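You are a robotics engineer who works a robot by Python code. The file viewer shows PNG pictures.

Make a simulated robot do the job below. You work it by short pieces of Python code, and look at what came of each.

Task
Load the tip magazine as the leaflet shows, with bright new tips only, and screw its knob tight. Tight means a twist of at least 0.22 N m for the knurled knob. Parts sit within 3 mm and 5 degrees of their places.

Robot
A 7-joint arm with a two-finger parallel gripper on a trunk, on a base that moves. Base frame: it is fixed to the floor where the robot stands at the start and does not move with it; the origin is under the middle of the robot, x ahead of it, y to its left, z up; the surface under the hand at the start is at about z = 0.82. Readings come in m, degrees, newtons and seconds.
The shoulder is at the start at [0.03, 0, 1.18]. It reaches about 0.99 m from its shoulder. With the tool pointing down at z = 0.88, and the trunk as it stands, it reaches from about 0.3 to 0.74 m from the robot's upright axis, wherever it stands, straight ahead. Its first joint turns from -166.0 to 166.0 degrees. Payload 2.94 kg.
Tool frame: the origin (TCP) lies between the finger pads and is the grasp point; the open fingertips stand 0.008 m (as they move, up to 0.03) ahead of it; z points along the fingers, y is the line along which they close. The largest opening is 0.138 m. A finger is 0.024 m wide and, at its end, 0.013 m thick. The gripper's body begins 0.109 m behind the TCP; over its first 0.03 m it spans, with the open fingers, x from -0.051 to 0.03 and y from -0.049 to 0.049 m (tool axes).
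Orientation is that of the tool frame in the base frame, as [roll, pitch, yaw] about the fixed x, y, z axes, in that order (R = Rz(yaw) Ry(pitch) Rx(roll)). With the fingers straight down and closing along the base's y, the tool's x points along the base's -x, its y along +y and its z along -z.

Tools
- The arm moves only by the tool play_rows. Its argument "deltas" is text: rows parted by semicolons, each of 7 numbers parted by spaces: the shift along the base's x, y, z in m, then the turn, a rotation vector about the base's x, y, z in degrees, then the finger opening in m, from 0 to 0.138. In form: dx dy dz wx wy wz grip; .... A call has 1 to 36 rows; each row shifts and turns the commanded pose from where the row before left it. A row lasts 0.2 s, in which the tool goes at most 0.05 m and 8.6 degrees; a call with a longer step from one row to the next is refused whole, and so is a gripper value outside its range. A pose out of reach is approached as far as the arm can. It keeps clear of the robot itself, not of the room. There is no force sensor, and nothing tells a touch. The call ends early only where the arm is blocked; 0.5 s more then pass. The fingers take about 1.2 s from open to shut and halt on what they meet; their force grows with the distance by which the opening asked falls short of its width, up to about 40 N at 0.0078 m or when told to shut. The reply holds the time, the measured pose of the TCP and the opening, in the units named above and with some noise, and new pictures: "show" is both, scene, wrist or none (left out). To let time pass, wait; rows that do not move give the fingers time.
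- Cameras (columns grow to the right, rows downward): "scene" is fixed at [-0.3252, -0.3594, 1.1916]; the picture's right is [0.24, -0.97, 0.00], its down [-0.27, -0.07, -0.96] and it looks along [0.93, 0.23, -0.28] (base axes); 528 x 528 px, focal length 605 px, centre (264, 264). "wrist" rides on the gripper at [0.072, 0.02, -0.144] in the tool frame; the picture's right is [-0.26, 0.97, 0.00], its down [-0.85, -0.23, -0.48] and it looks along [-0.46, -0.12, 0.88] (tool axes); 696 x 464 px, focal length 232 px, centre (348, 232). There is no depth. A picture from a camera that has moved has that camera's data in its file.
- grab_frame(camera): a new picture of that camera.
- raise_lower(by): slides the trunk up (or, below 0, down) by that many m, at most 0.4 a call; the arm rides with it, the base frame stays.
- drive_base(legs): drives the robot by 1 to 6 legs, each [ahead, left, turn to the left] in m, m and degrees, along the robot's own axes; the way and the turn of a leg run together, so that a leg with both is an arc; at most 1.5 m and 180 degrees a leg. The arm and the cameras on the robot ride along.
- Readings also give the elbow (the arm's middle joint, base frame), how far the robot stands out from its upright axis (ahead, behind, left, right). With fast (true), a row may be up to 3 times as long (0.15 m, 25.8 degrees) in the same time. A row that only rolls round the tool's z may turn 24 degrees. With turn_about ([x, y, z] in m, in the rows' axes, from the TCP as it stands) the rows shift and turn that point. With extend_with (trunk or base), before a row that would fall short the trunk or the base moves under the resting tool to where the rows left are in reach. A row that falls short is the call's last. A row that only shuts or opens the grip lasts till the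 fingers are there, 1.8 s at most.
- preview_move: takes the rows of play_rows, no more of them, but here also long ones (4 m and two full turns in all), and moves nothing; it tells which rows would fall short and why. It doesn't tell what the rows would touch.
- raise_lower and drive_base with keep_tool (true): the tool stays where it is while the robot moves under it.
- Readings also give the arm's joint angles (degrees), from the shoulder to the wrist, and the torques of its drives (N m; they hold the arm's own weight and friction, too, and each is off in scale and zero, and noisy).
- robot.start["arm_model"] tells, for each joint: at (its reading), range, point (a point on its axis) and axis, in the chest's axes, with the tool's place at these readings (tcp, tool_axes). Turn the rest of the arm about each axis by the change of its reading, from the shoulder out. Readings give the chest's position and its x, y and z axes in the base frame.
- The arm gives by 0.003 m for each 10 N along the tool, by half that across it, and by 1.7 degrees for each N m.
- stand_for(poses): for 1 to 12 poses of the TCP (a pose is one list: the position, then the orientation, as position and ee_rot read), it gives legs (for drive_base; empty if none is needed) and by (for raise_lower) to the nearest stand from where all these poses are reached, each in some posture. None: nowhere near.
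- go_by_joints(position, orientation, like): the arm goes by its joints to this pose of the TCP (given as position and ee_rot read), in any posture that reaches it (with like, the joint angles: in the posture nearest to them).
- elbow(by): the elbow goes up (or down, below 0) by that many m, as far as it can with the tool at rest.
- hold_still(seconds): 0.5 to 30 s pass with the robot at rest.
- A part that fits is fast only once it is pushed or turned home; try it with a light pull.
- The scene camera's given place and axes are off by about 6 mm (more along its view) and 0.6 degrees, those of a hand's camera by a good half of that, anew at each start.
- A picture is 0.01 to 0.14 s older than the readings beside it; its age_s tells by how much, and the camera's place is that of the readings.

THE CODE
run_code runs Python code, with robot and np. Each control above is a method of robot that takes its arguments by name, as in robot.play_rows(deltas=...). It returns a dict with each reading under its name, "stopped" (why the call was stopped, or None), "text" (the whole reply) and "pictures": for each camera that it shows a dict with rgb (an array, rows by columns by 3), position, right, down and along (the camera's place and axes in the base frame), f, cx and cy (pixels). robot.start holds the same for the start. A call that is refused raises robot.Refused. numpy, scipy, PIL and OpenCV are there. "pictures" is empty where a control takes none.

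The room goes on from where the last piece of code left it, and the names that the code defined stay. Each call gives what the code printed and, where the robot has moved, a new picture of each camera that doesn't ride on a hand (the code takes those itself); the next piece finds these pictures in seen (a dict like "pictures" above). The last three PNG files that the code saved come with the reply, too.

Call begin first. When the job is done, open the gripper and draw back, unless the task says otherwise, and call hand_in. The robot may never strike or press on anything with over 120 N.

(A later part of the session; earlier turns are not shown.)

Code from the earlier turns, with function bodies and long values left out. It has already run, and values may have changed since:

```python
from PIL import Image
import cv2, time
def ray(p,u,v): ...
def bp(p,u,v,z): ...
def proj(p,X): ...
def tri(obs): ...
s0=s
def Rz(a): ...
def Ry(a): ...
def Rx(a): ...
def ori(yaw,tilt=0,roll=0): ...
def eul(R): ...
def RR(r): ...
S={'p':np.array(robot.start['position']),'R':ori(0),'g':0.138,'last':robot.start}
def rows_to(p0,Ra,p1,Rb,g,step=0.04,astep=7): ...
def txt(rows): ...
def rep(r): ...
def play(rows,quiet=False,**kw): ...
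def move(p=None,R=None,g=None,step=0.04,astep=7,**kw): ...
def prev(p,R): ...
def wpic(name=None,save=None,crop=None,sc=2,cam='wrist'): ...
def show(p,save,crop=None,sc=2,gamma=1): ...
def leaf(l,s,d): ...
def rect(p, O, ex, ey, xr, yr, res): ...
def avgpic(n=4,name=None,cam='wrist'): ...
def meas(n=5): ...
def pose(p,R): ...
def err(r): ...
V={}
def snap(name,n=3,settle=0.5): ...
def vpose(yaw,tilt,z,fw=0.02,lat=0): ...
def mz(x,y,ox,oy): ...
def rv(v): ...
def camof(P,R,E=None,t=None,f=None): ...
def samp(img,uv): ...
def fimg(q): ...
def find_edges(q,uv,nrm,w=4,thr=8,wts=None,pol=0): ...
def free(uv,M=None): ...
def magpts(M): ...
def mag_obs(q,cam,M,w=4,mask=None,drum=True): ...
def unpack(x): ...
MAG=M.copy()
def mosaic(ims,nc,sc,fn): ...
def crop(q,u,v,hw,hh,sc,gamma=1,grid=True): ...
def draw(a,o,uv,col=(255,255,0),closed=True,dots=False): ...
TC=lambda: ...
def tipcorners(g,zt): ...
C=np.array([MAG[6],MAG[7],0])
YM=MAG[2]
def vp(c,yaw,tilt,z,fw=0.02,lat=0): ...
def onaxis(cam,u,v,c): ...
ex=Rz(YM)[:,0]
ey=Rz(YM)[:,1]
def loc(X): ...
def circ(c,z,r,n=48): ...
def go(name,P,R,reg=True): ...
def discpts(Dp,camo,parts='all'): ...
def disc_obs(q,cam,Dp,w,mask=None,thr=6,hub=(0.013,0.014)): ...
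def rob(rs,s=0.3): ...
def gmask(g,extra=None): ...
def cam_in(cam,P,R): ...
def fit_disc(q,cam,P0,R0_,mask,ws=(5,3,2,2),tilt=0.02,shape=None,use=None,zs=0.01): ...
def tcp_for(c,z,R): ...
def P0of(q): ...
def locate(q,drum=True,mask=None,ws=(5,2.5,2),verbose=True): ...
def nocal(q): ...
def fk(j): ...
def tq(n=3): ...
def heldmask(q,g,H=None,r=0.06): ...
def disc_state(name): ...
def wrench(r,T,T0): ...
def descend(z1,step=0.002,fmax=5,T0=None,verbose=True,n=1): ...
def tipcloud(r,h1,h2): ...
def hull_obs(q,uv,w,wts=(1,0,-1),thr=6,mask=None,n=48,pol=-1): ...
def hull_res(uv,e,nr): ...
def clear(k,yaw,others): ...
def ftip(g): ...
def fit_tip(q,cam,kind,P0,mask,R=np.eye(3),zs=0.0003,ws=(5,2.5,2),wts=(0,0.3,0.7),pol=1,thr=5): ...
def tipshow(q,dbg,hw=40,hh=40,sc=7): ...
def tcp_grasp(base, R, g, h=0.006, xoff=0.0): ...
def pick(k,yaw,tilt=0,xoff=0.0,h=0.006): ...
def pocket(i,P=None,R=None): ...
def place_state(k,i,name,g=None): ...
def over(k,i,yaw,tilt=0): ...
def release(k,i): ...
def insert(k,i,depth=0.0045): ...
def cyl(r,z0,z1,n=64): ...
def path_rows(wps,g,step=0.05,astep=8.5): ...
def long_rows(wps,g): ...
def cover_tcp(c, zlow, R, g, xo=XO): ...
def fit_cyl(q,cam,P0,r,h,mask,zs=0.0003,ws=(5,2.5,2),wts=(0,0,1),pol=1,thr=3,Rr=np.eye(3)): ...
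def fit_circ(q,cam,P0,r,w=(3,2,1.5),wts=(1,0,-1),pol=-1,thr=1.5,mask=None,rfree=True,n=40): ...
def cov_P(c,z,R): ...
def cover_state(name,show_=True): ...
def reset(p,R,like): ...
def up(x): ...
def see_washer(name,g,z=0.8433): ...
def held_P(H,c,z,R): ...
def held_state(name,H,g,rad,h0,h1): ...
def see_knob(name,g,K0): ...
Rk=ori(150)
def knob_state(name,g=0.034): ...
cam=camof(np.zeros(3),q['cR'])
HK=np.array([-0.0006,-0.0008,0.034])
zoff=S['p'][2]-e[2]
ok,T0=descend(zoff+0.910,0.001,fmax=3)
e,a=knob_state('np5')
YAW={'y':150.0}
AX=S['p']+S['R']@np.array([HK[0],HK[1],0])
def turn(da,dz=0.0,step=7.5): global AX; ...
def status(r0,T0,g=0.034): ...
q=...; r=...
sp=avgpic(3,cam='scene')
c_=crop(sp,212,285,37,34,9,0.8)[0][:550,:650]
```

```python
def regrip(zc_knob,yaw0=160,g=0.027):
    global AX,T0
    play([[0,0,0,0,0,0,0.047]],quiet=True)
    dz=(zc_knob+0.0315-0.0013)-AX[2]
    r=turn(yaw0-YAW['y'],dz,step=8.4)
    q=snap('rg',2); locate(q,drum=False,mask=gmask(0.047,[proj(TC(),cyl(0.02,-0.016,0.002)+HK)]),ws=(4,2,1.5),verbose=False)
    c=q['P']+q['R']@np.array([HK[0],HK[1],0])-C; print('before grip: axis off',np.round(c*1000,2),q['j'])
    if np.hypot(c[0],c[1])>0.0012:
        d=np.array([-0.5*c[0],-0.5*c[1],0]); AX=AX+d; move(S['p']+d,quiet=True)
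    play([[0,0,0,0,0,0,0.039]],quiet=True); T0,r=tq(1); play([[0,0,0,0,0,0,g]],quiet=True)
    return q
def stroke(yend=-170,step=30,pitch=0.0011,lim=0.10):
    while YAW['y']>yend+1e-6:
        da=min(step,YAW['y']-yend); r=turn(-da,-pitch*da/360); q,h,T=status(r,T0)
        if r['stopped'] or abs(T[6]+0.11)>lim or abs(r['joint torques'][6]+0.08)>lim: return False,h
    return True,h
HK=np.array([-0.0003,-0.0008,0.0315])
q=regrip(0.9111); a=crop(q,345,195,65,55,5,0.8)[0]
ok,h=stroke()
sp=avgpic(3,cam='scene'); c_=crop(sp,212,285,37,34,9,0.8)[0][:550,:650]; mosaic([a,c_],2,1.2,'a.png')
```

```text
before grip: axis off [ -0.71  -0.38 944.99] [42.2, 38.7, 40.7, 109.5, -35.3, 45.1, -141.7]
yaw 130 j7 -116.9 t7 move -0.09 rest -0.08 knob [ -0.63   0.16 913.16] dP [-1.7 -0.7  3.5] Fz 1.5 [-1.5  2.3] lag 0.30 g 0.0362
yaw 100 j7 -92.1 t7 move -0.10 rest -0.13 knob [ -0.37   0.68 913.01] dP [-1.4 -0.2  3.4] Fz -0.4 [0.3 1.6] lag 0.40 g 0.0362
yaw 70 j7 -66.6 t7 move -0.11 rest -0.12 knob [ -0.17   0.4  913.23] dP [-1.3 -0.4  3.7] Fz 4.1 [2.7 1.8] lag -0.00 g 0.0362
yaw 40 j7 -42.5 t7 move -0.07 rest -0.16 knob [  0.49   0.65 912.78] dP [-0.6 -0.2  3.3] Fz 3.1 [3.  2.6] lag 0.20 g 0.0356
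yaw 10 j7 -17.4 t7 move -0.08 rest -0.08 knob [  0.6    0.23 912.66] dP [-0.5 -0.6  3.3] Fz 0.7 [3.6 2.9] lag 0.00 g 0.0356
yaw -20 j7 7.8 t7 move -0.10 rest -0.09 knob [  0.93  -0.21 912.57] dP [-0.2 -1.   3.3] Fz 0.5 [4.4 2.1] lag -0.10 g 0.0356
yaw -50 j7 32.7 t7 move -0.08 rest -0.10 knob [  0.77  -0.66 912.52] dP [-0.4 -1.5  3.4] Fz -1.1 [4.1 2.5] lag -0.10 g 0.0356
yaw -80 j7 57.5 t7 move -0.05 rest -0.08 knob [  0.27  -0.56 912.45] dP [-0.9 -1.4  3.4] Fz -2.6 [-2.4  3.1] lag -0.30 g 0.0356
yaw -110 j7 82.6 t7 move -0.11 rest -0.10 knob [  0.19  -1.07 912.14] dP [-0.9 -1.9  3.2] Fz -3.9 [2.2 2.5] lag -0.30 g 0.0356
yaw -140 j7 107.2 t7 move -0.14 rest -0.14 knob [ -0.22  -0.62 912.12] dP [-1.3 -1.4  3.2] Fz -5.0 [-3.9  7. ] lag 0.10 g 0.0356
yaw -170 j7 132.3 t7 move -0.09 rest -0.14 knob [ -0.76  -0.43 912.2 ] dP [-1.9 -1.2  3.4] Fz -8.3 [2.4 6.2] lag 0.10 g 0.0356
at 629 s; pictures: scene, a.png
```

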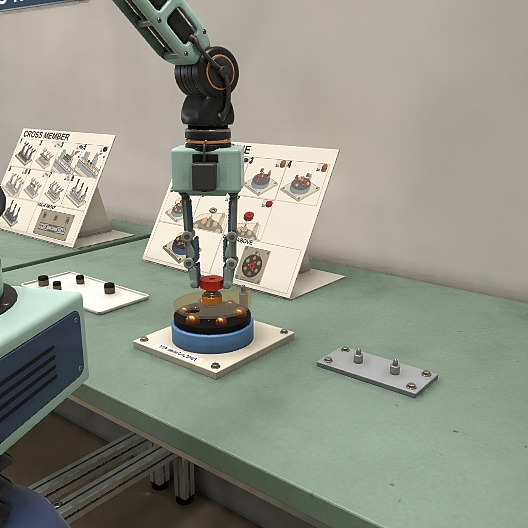

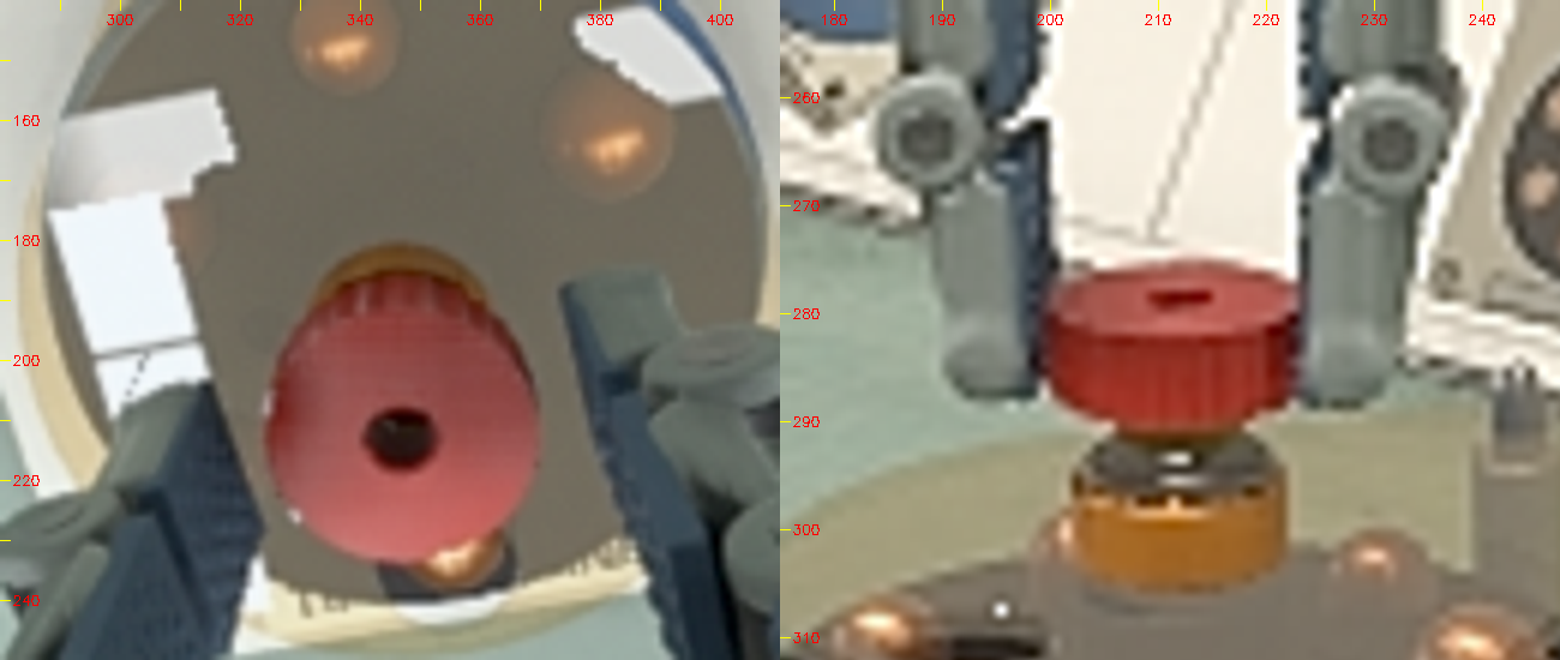

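```python
q=regrip(0.9075); a=crop(q,345,195,65,55,5,0.8)[0]
ok,h=stroke()
if ok:
    q=regrip(0.9064); ok,h=stroke()
sp=avgpic(3,cam='scene'); c_=crop(sp,212,285,37,34,9,0.8)[0][:550,:650]; mosaic([a,c_],2,1.2,'a.png'); print(ok)
```

```text
before grip: axis off [  0.6   -0.59 940.2 ] [41.4, 39.0, 39.7, 109.4, -35.4, 44.3, -141.8]
yaw 130 j7 -116.6 t7 move -0.07 rest -0.08 knob [  0.45  -0.9  908.18] dP [-0.7 -1.7  2.1] Fz 4.9 [ 3.9 -0.3] lag -0.00 g 0.035
yaw 100 j7 -92.1 t7 move -0.07 rest -0.08 knob [  0.24  -0.48 908.15] dP [-0.9 -1.3  2.1] Fz 1.7 [3.2 1.9] lag -0.10 g 0.035
yaw 70 j7 -67.3 t7 move -0.09 rest -0.07 knob [ -0.15  -0.33 908.17] dP [-1.3 -1.2  2.2] Fz 1.1 [3.4 2.6] lag -0.20 g 0.035
yaw 40 j7 -42.7 t7 move -0.07 rest -0.09 knob [ -0.28  -0.17 907.84] dP [-1.4 -1.   2. ] Fz 0.4 [3.7 1.2] lag 0.10 g 0.035
yaw 10 j7 -17.6 t7 move -0.09 rest -0.13 knob [ -0.29  -0.03 907.85] dP [-1.4 -0.8  2.1] Fz -2.1 [3.7 0.6] lag -0.10 g 0.035
yaw -20 j7 7.1 t7 move -0.09 rest -0.10 knob [ -0.26  -0.05 907.74] dP [-1.4 -0.9  2.1] Fz -2.6 [4.2 1.3] lag -0.00 g 0.035
yaw -50 j7 31.8 t7 move -0.07 rest -0.08 knob [ -0.15   0.08 907.57] dP [-1.2 -0.7  2. ] Fz -5.0 [3.7 1.7] lag 0.20 g 0.035
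yaw -80 j7 56.6 t7 move -0.08 rest -0.08 knob [ -0.06   0.16 907.45] dP [-1.2 -0.7  2. ] Fz -4.0 [1.3 3.9] lag 0.00 g 0.035
yaw -110 j7 80.9 t7 move -0.16 rest -0.09 knob [  0.25   0.42 907.47] dP [-0.8 -0.4  2.1] Fz -9.2 [0.7 5.8] lag 0.30 g 0.035
yaw -140 j7 106.7 t7 move -0.18 rest -0.14 knob [  0.57   0.17 907.23] dP [-0.5 -0.6  1.9] Fz -14.3 [0.9 6.3] lag 0.30 g 0.035
yaw -170 j7 131.9 t7 move -0.07 rest -0.19 knob [  0.44  -0.05 907.21] dP [-0.7 -0.8  2. ] Fz -11.7 [6.9 6.5] lag 0.10 g 0.035
before grip: axis off [ -0.32   0.39 940.01] [41.7, 39.3, 40.2, 109.6, -36.0, 44.4, -141.1]
yaw 130 j7 -116.4 t7 move -0.11 rest -0.17 knob [ -0.49   0.2  907.98] dP [-1.6 -0.6  3. ] Fz 0.4 [-1.1  1.1] lag 0.10 g 0.0343
yaw 100 j7 -91.5 t7 move -0.09 rest -0.13 knob [ -0.2    0.64 907.96] dP [-1.3 -0.2  3. ] Fz 0.9 [4. 2.] lag 0.10 g 0.0343
yaw 70 j7 -66.9 t7 move -0.08 rest -0.10 knob [ -0.14   0.91 907.82] dP [-1.2  0.1  3. ] Fz -0.4 [1.7 3. ] lag -0.10 g 0.0343
yaw 40 j7 -42.3 t7 move -0.11 rest -0.12 knob [  0.3    0.76 907.55] dP [-0.8 -0.1  2.8] Fz 1.4 [3.3 2.2] lag 0.00 g 0.0343
yaw 10 j7 -17.9 t7 move -0.12 rest -0.13 knob [  0.76   0.75 907.74] dP [-0.3 -0.1  3.1] Fz 1.6 [2.8 3. ] lag -0.10 g 0.0343
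yaw -20 j7 6.5 t7 move -0.07 rest -0.15 knob [  1.08   0.66 907.45] dP [-0.  -0.2  2.9] Fz -1.7 [2.6 3.7] lag 0.00 g 0.0343
yaw -50 j7 31.6 t7 move -0.09 rest -0.13 knob [  0.95  -0.25 907.33] dP [-0.2 -1.1  2.9] Fz -1.6 [0.8 3.3] lag -0.30 g 0.0343
yaw -80 j7 56.4 t7 move -0.08 rest -0.17 knob [  0.76  -0.89 907.43] dP [-0.4 -1.8  3.1] Fz -3.9 [1.6 3.1] lag 0.10 g 0.0343
yaw -110 j7 81.2 t7 move -0.09 rest -0.13 knob [  0.67  -1.15 907.35] dP [-0.4 -2.   3.1] Fz -10.2 [1.2 4.3] lag 0.10 g 0.0343
yaw -140 j7 106.5 t7 move -0.07 rest -0.06 knob [ -0.15  -0.98 907.  ] dP [-1.3 -1.7  2.8] Fz -9.4 [-0.9  4.5] lag -0.10 g 0.0343
yaw -170 j7 131.6 t7 move -0.10 rest -0.12 knob [ -0.89  -0.83 907.21] dP [-2.  -1.6  3.1] Fz -10.2 [1.1 6.5] lag 0.00 g 0.0343
True
at 690 s; pictures: scene, a.png
```

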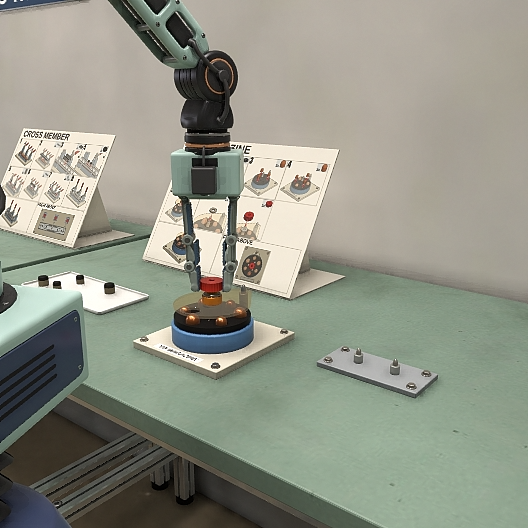

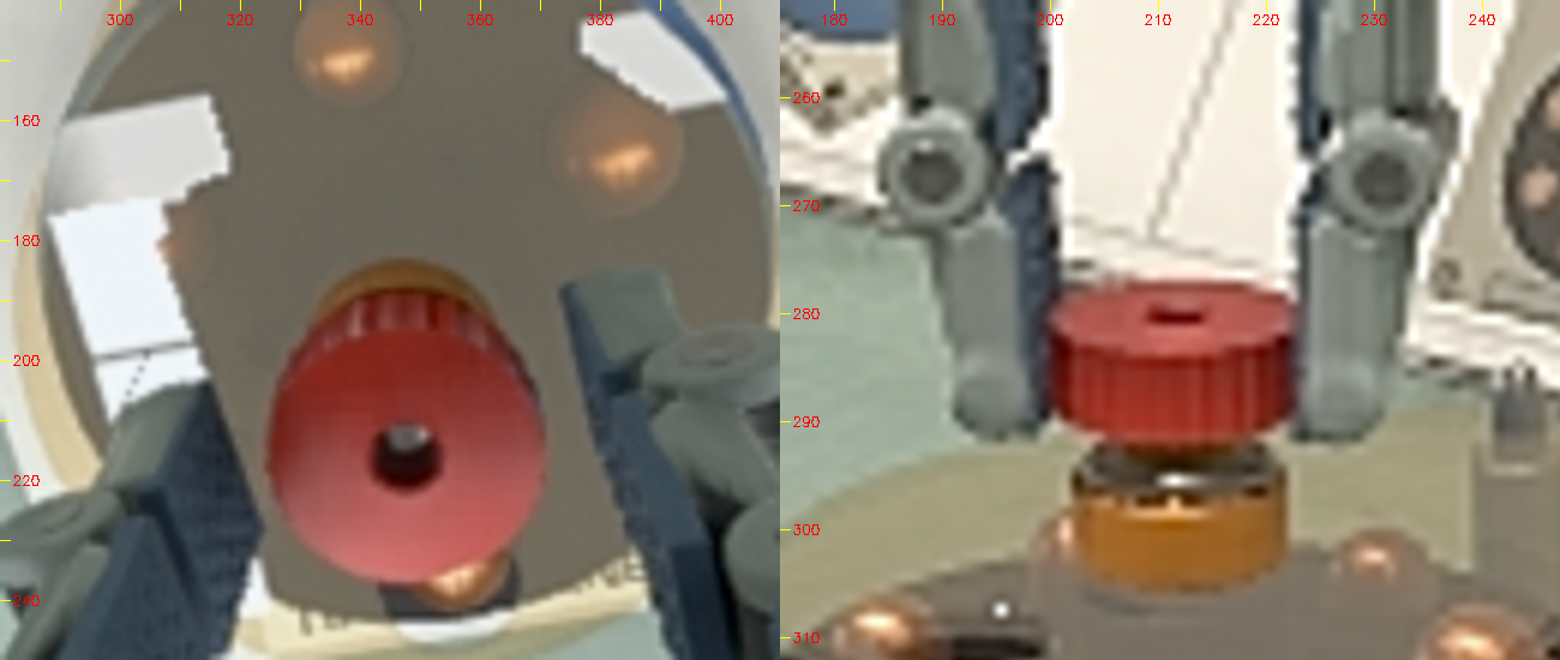

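```python
q=regrip(0.9055,g=0.0318)
def t7(n=2): return np.mean([robot.hold_still(seconds=0.5)['joint torques'][6] for i in range(n)])
def finestroke(yend=-170,step=7.5,lim=0.11):
    log=[]
    while YAW['y']>yend+1e-6:
        da=min(step,YAW['y']-yend); r=turn(-da,-0.0009*da/360); t=r['joint torques'][6]; log.append((round(YAW['y']),t))
        if r['stopped'] or abs(t+0.09)>lim: print(log); return False
    print(log); return True
ok=finestroke(); print(ok,t7(),S['last']['gripper_width']); q,h,T=status(S['last'],T0)
sp=avgpic(3,cam='scene'); c_=crop(sp,212,285,37,34,9,0.8)[0][:550,:650]; mosaic([crop(q,345,195,65,55,5,0.8)[0],c_],2,1.2,'a.png')
```

```text
before grip: axis off [  0.33  -0.98 940.2 ] [42.0, 39.2, 40.4, 109.4, -36.0, 44.6, -141.4]
[(153, -0.1), (145, -0.1), (138, -0.1), (130, -0.07), (123, -0.07), (115, -0.06), (108, -0.07), (100, -0.09), (93, -0.08), (85, -0.12), (78, -0.07), (70, -0.05), (63, -0.04), (55, -0.04), (48, -0.03), (40, 0.0), (33, -0.02), (25, -0.09), (18, 0.03)]
False -0.03 0.0344
yaw 18 j7 -23.4 t7 move 0.03 rest -0.05 knob [  0.01  -0.29 907.76] dP [-1.1 -1.1  3.9] Fz 0.9 [3.3 1.8] lag 0.40 g 0.0344
at 714 s; pictures: scene, a.png
```

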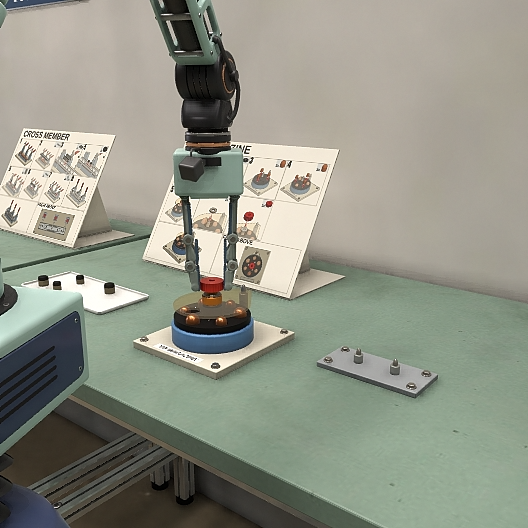

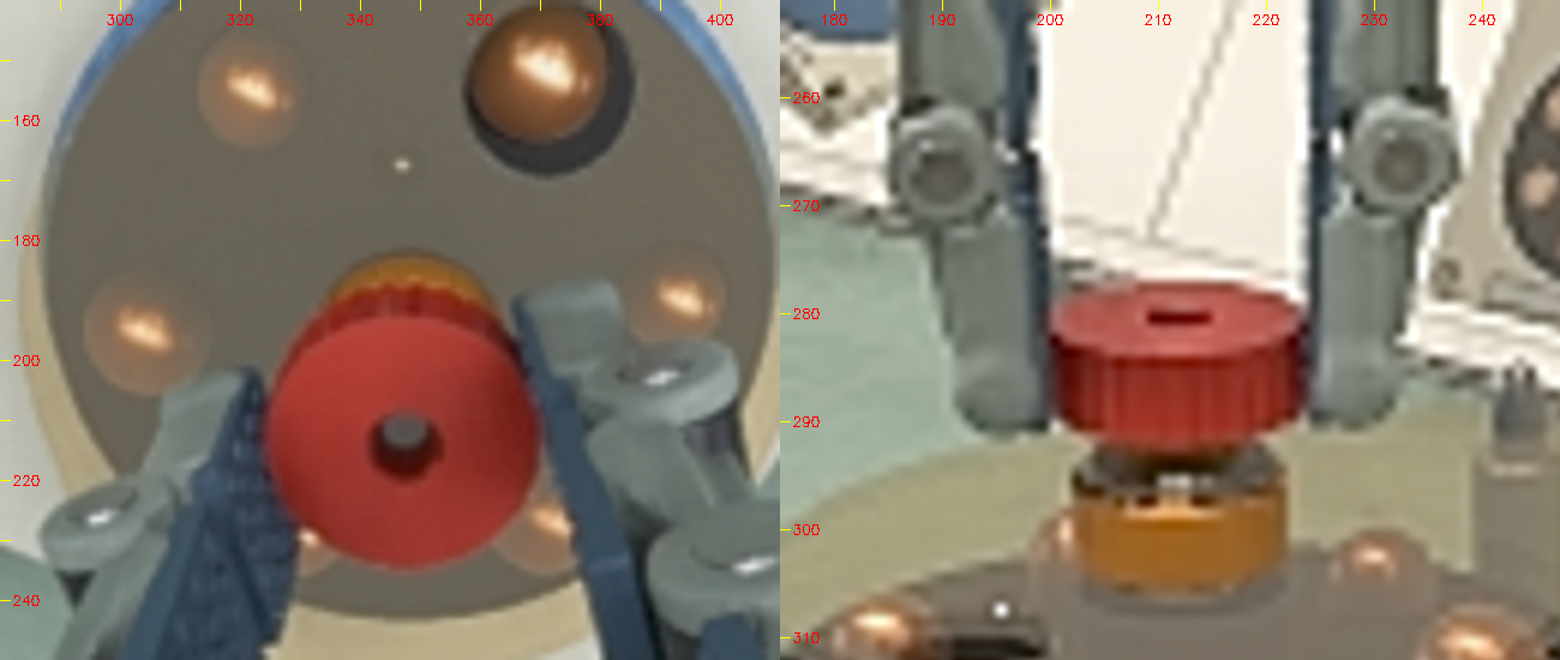

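```python
play([[0,0,0,0,0,0,0.026]],quiet=True)
LOG=[]
def tighten(target,step=4,nmax=30):
    for i in range(nmax):
        r=turn(-step,0); t=r['joint torques'][6]; r2=robot.hold_still(seconds=0.5)
        LOG.append((YAW['y'],t,r2['joint torques'][6])); print('yaw %.1f'%YAW['y'],'t7 %.2f rest %.2f'%(t,r2['joint torques'][6]),'lag %.2f'%err(r2)[1][2],'g',r2['gripper_width'])
        if r['stopped'] or max(t,r2['joint torques'][6])>target: break
tighten(0.17)
```

```text
yaw 13.5 t7 0.04 rest -0.03 lag 0.10 g 0.0344
yaw 9.5 t7 0.05 rest -0.01 lag 0.10 g 0.0344
yaw 5.5 t7 0.07 rest 0.00 lag -0.00 g 0.0344
yaw 1.5 t7 0.06 rest 0.00 lag 0.40 g 0.0344
yaw -2.5 t7 0.07 rest 0.00 lag 0.60 g 0.0344
yaw -6.5 t7 0.06 rest 0.00 lag 0.70 g 0.0344
yaw -10.5 t7 0.07 rest 0.01 lag 0.30 g 0.0344
yaw -14.5 t7 0.09 rest 0.05 lag 0.40 g 0.0344
yaw -18.5 t7 0.08 rest 0.01 lag 0.60 g 0.0344
yaw -22.5 t7 0.09 rest 0.07 lag 0.50 g 0.0344
yaw -26.5 t7 0.10 rest 0.07 lag 0.60 g 0.0344
yaw -30.5 t7 0.12 rest 0.01 lag 0.20 g 0.0344
yaw -34.5 t7 0.12 rest 0.07 lag 0.60 g 0.0344
yaw -38.5 t7 0.14 rest 0.01 lag 0.50 g 0.0344
yaw -42.5 t7 0.10 rest 0.03 lag 0.30 g 0.0344
yaw -46.5 t7 0.18 rest 0.07 lag 0.20 g 0.0344
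at 731 s; pictures: scene
```

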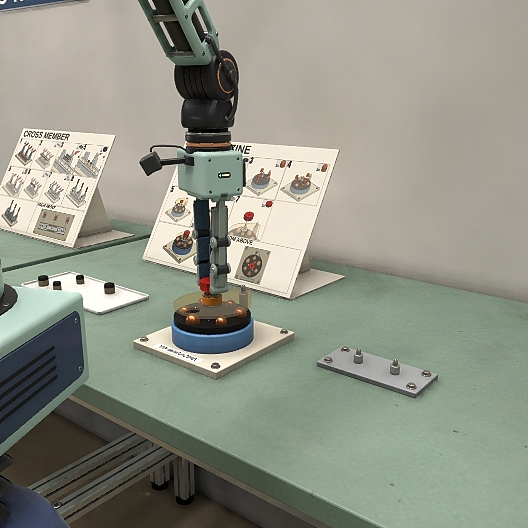

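```python
q0=snap('tt0'); tighten(0.27,4,24); q,h,T=status(S['last'],T0)
L=np.array(LOG); print(np.polyfit(L[:,0],L[:,1],1), L[-4:,1].mean())
sp=avgpic(3,cam='scene'); c_=crop(sp,212,285,37,34,9,0.8)[0][:550,:650]; mosaic([crop(q0,345,195,65,55,5,0.8)[0],crop(q,345,195,65,55,5,0.8)[0],c_],3,0.85,'a.png')
```

```text
yaw -50.5 t7 0.14 rest 0.05 lag 0.40 g 0.0344
yaw -54.5 t7 0.18 rest 0.02 lag 0.70 g 0.0344
yaw -58.5 t7 0.19 rest 0.06 lag 0.60 g 0.0344
yaw -62.5 t7 0.17 rest 0.10 lag 0.50 g 0.0344
yaw -66.5 t7 0.23 rest 0.05 lag 0.50 g 0.0344
yaw -70.5 t7 0.16 rest 0.02 lag 0.30 g 0.0344
yaw -74.5 t7 0.25 rest 0.12 lag 0.40 g 0.0344
yaw -78.5 t7 0.24 rest 0.11 lag 0.60 g 0.0344
yaw -82.5 t7 0.23 rest 0.13 lag 0.80 g 0.0344
yaw -86.5 t7 0.26 rest 0.11 lag 0.60 g 0.0344
yaw -90.5 t7 0.27 rest 0.11 lag 0.40 g 0.0344
yaw -94.5 t7 0.31 rest 0.13 lag 0.60 g 0.0344
yaw -94 j7 68.8 t7 move 0.31 rest 0.05 knob [ -0.73  -0.07 907.57] dP [-1.8 -0.9  3.7] Fz -7.7 [-0.3  4.2] lag 0.30 g 0.0344
[-0.0023  0.0538] 0.2675
at 744 s; pictures: scene, a.png
```

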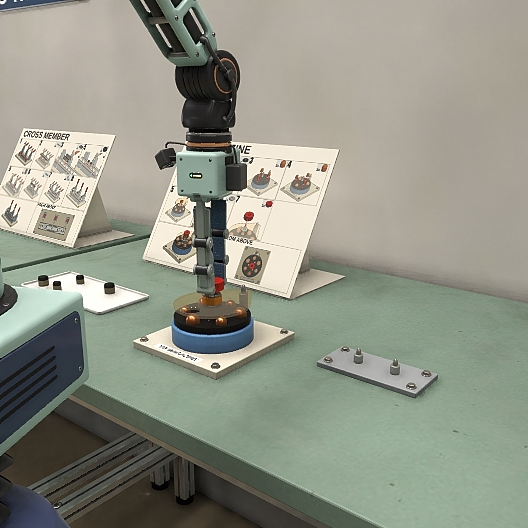

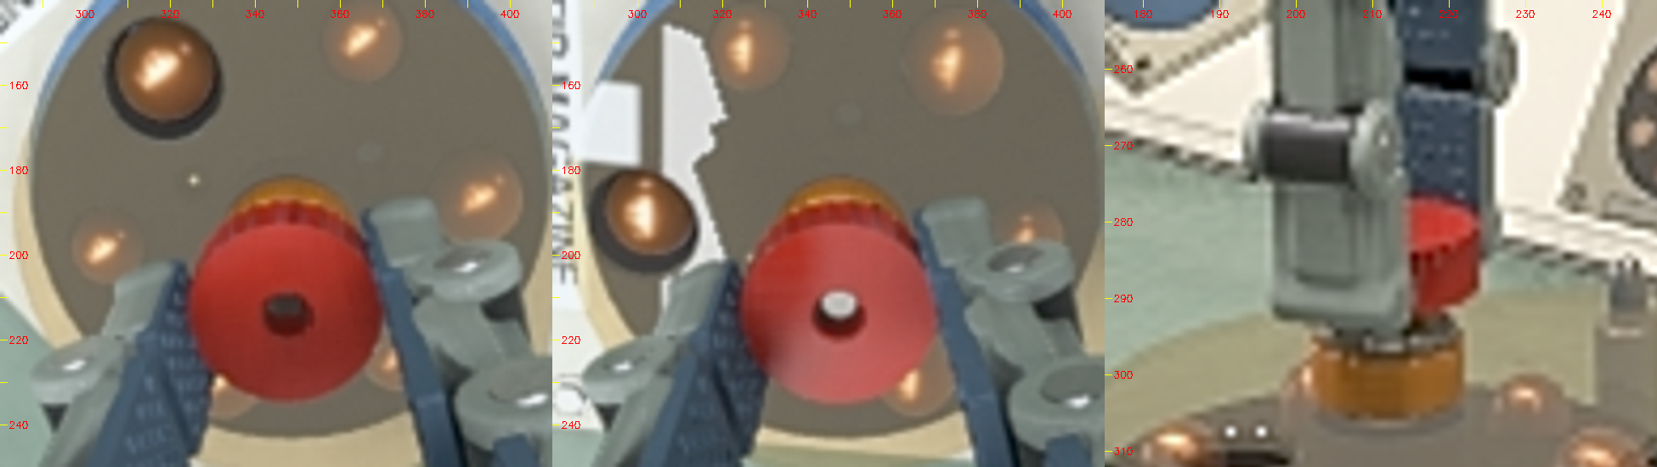

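```python
tighten(0.36,4,5); L=np.array(LOG); print(L[-4:,1].mean(),L[-4:,2].mean())
play([[0,0,0,0,0,0,0.05]],quiet=True); print('free t7',t7(4))
move(S['p']+[0,0,0.03],step=0.008,quiet=True); move(S['p']+[0,0,0.05],step=0.02,quiet=True)
play([[0,0,0,0,0,0,0.138]],quiet=True)
r=move(*vp(C,YM,0,1.0,0.07)); print(r['joint angles'])
q=snap('f0'); cam=locate(q,drum=False); c=dict(cam); c['rgb']=q['rgb']
a=rect(c,[C[0],C[1],0.877],-ey,-ex,(-0.1,0.1),(-0.11,0.1),0.00025)
for j in range(6):
    p_=Rz(180+60*j)[:,0]*0.042; cv2.circle(a,(int((0.1-p_[1])/0.00025),int((0.11-p_[0])/0.00025)),int((0.01 if j%2==0 else 0.008)/0.00025),(0,255,255),1)
Image.fromarray(a).save('a.png')
sp=avgpic(4,cam='scene'); show(sp,'b.png',(160,262,270,362),9,0.8)
```

```text
yaw -98.5 t7 0.30 rest 0.15 lag 0.60 g 0.0344
yaw -102.5 t7 0.34 rest 0.16 lag 0.60 g 0.0344
yaw -106.5 t7 0.33 rest 0.14 lag 0.90 g 0.0344
yaw -110.5 t7 0.61 rest 0.54 lag 1.80 g 0.0346
0.395 0.2475
free t7 -0.12
t 757.2 pos [0.5494, -0.1128, 1.0039] rot [179.9, -0.2, 155.2] g 0.1382 stop None
[6.0, 34.5, -8.8, 92.5, 6.3, 53.6, 7.6]
loc n 94 med 0.07 dP [-2.26  0.86  4.72] dR [ 0.07  0.09 -0.  ] read [-2.1  0.8  3.8]
at 758 s; pictures: scene, a.png, b.png
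```

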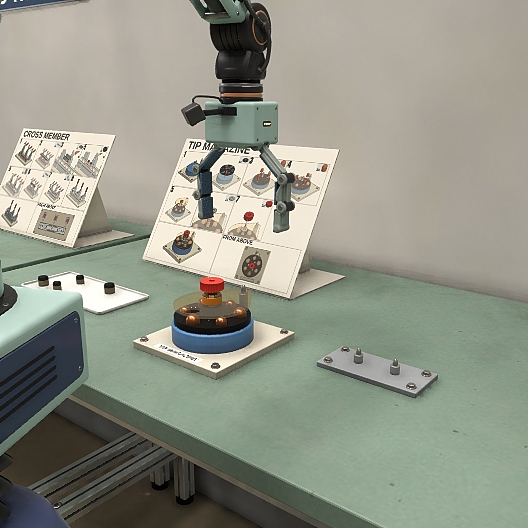

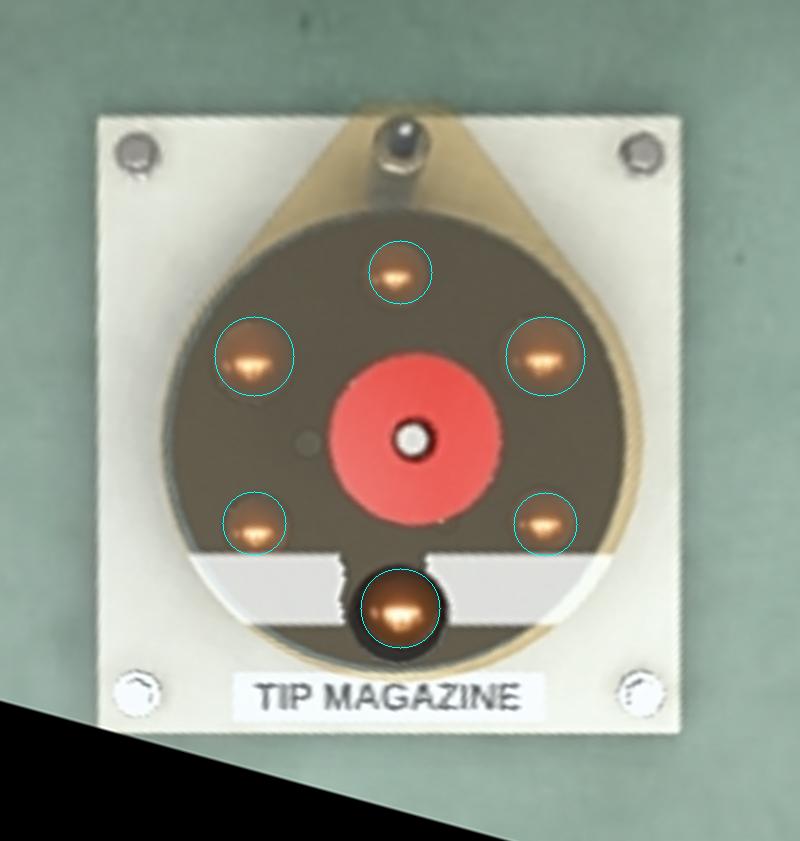

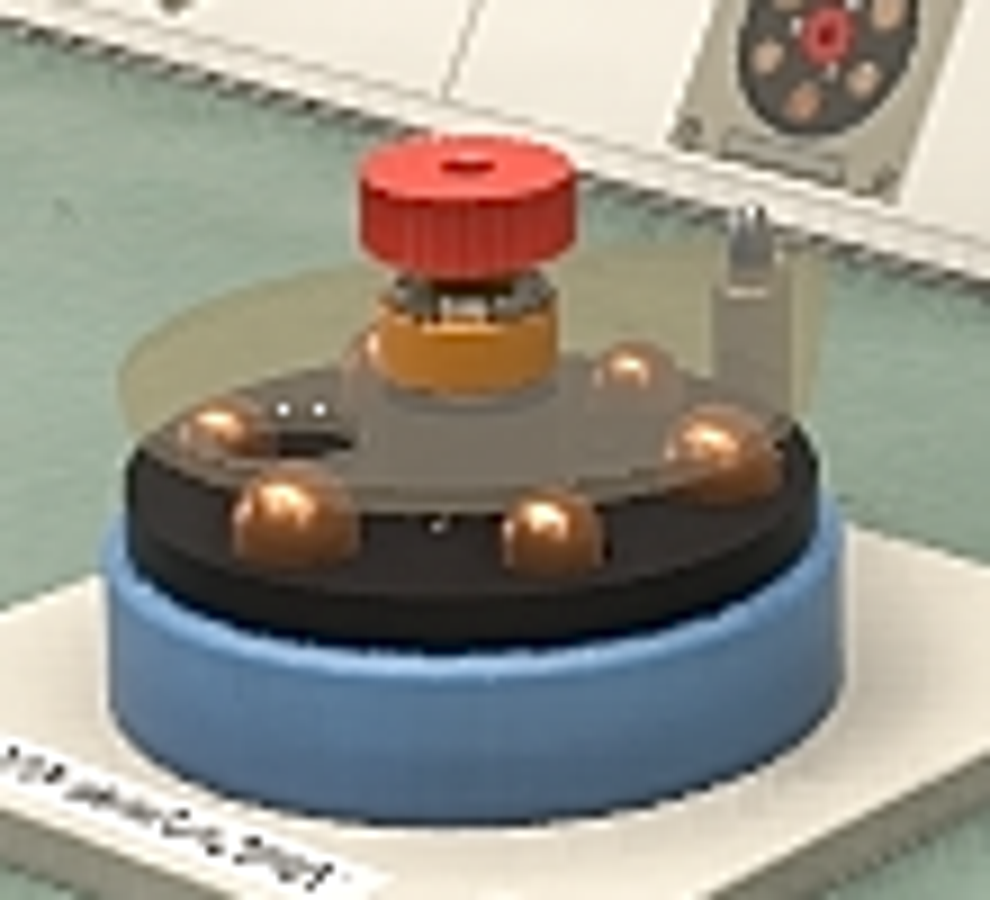

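```python
move([0.45,-0.12,1.12],ori(-25,0),quiet=True)
q=snap('f1'); show(q,'b.png',None,1.6)
r=move([0.33,-0.25,1.2],ori(-10,0))
robot.hold_still(seconds=2)
sp=avgpic(3,cam='scene'); d=np.abs(sp['rgb'].astype(int)-s0['rgb']).max(2)
Image.fromarray(np.hstack([s0['rgb'],sp['rgb'],np.repeat(np.clip(d*3,0,255).astype(np.uint8)[...,None],3,2)])).save('a.png')
```

```text
t 760.8 pos [0.3318, -0.2509, 1.204] rot [179.9, 0.4, 170.2] g 0.1382 stop None
at 763 s; pictures: scene, b.png, a.png
```

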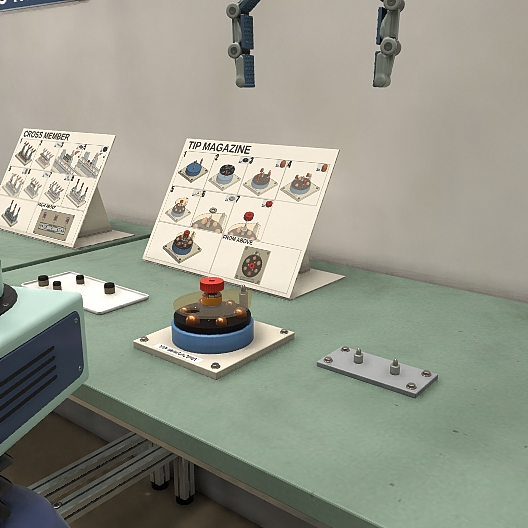

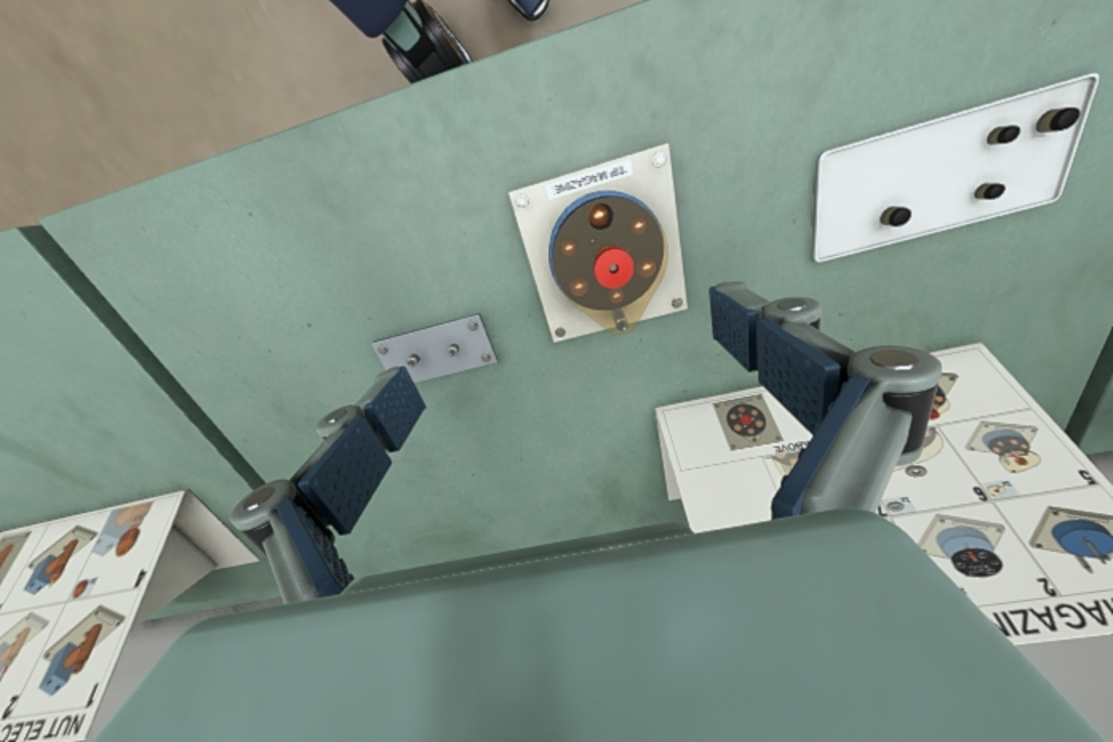

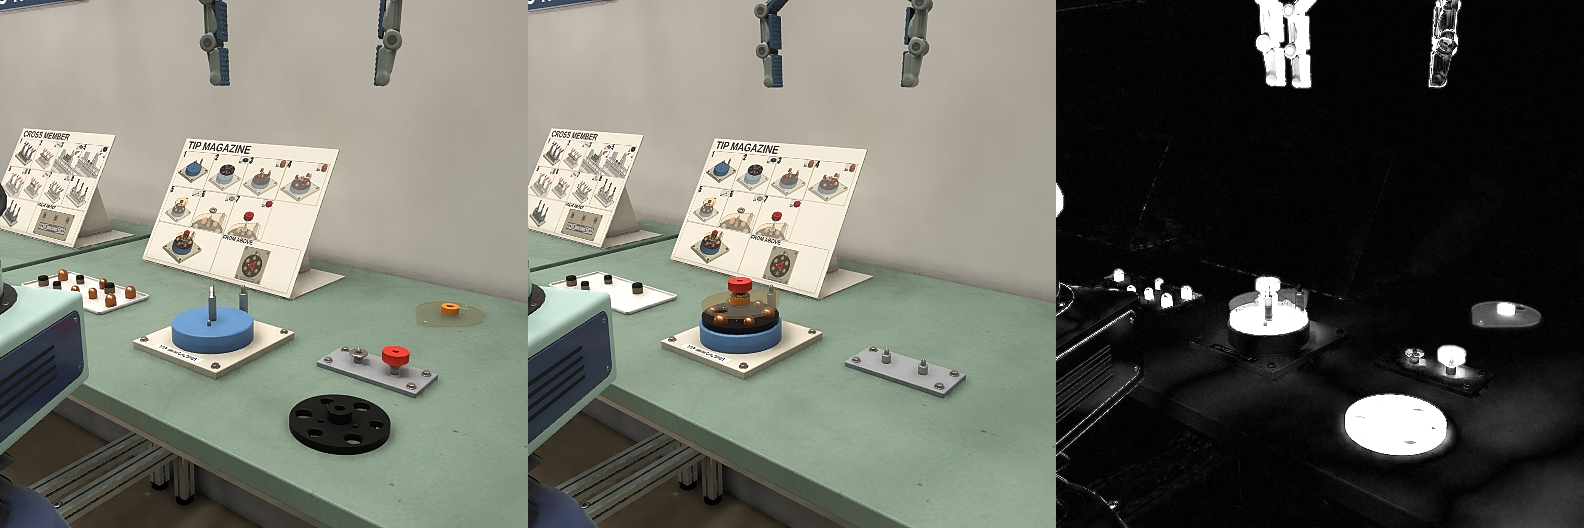

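Request:
hand_in()

```text
Handed in.
```

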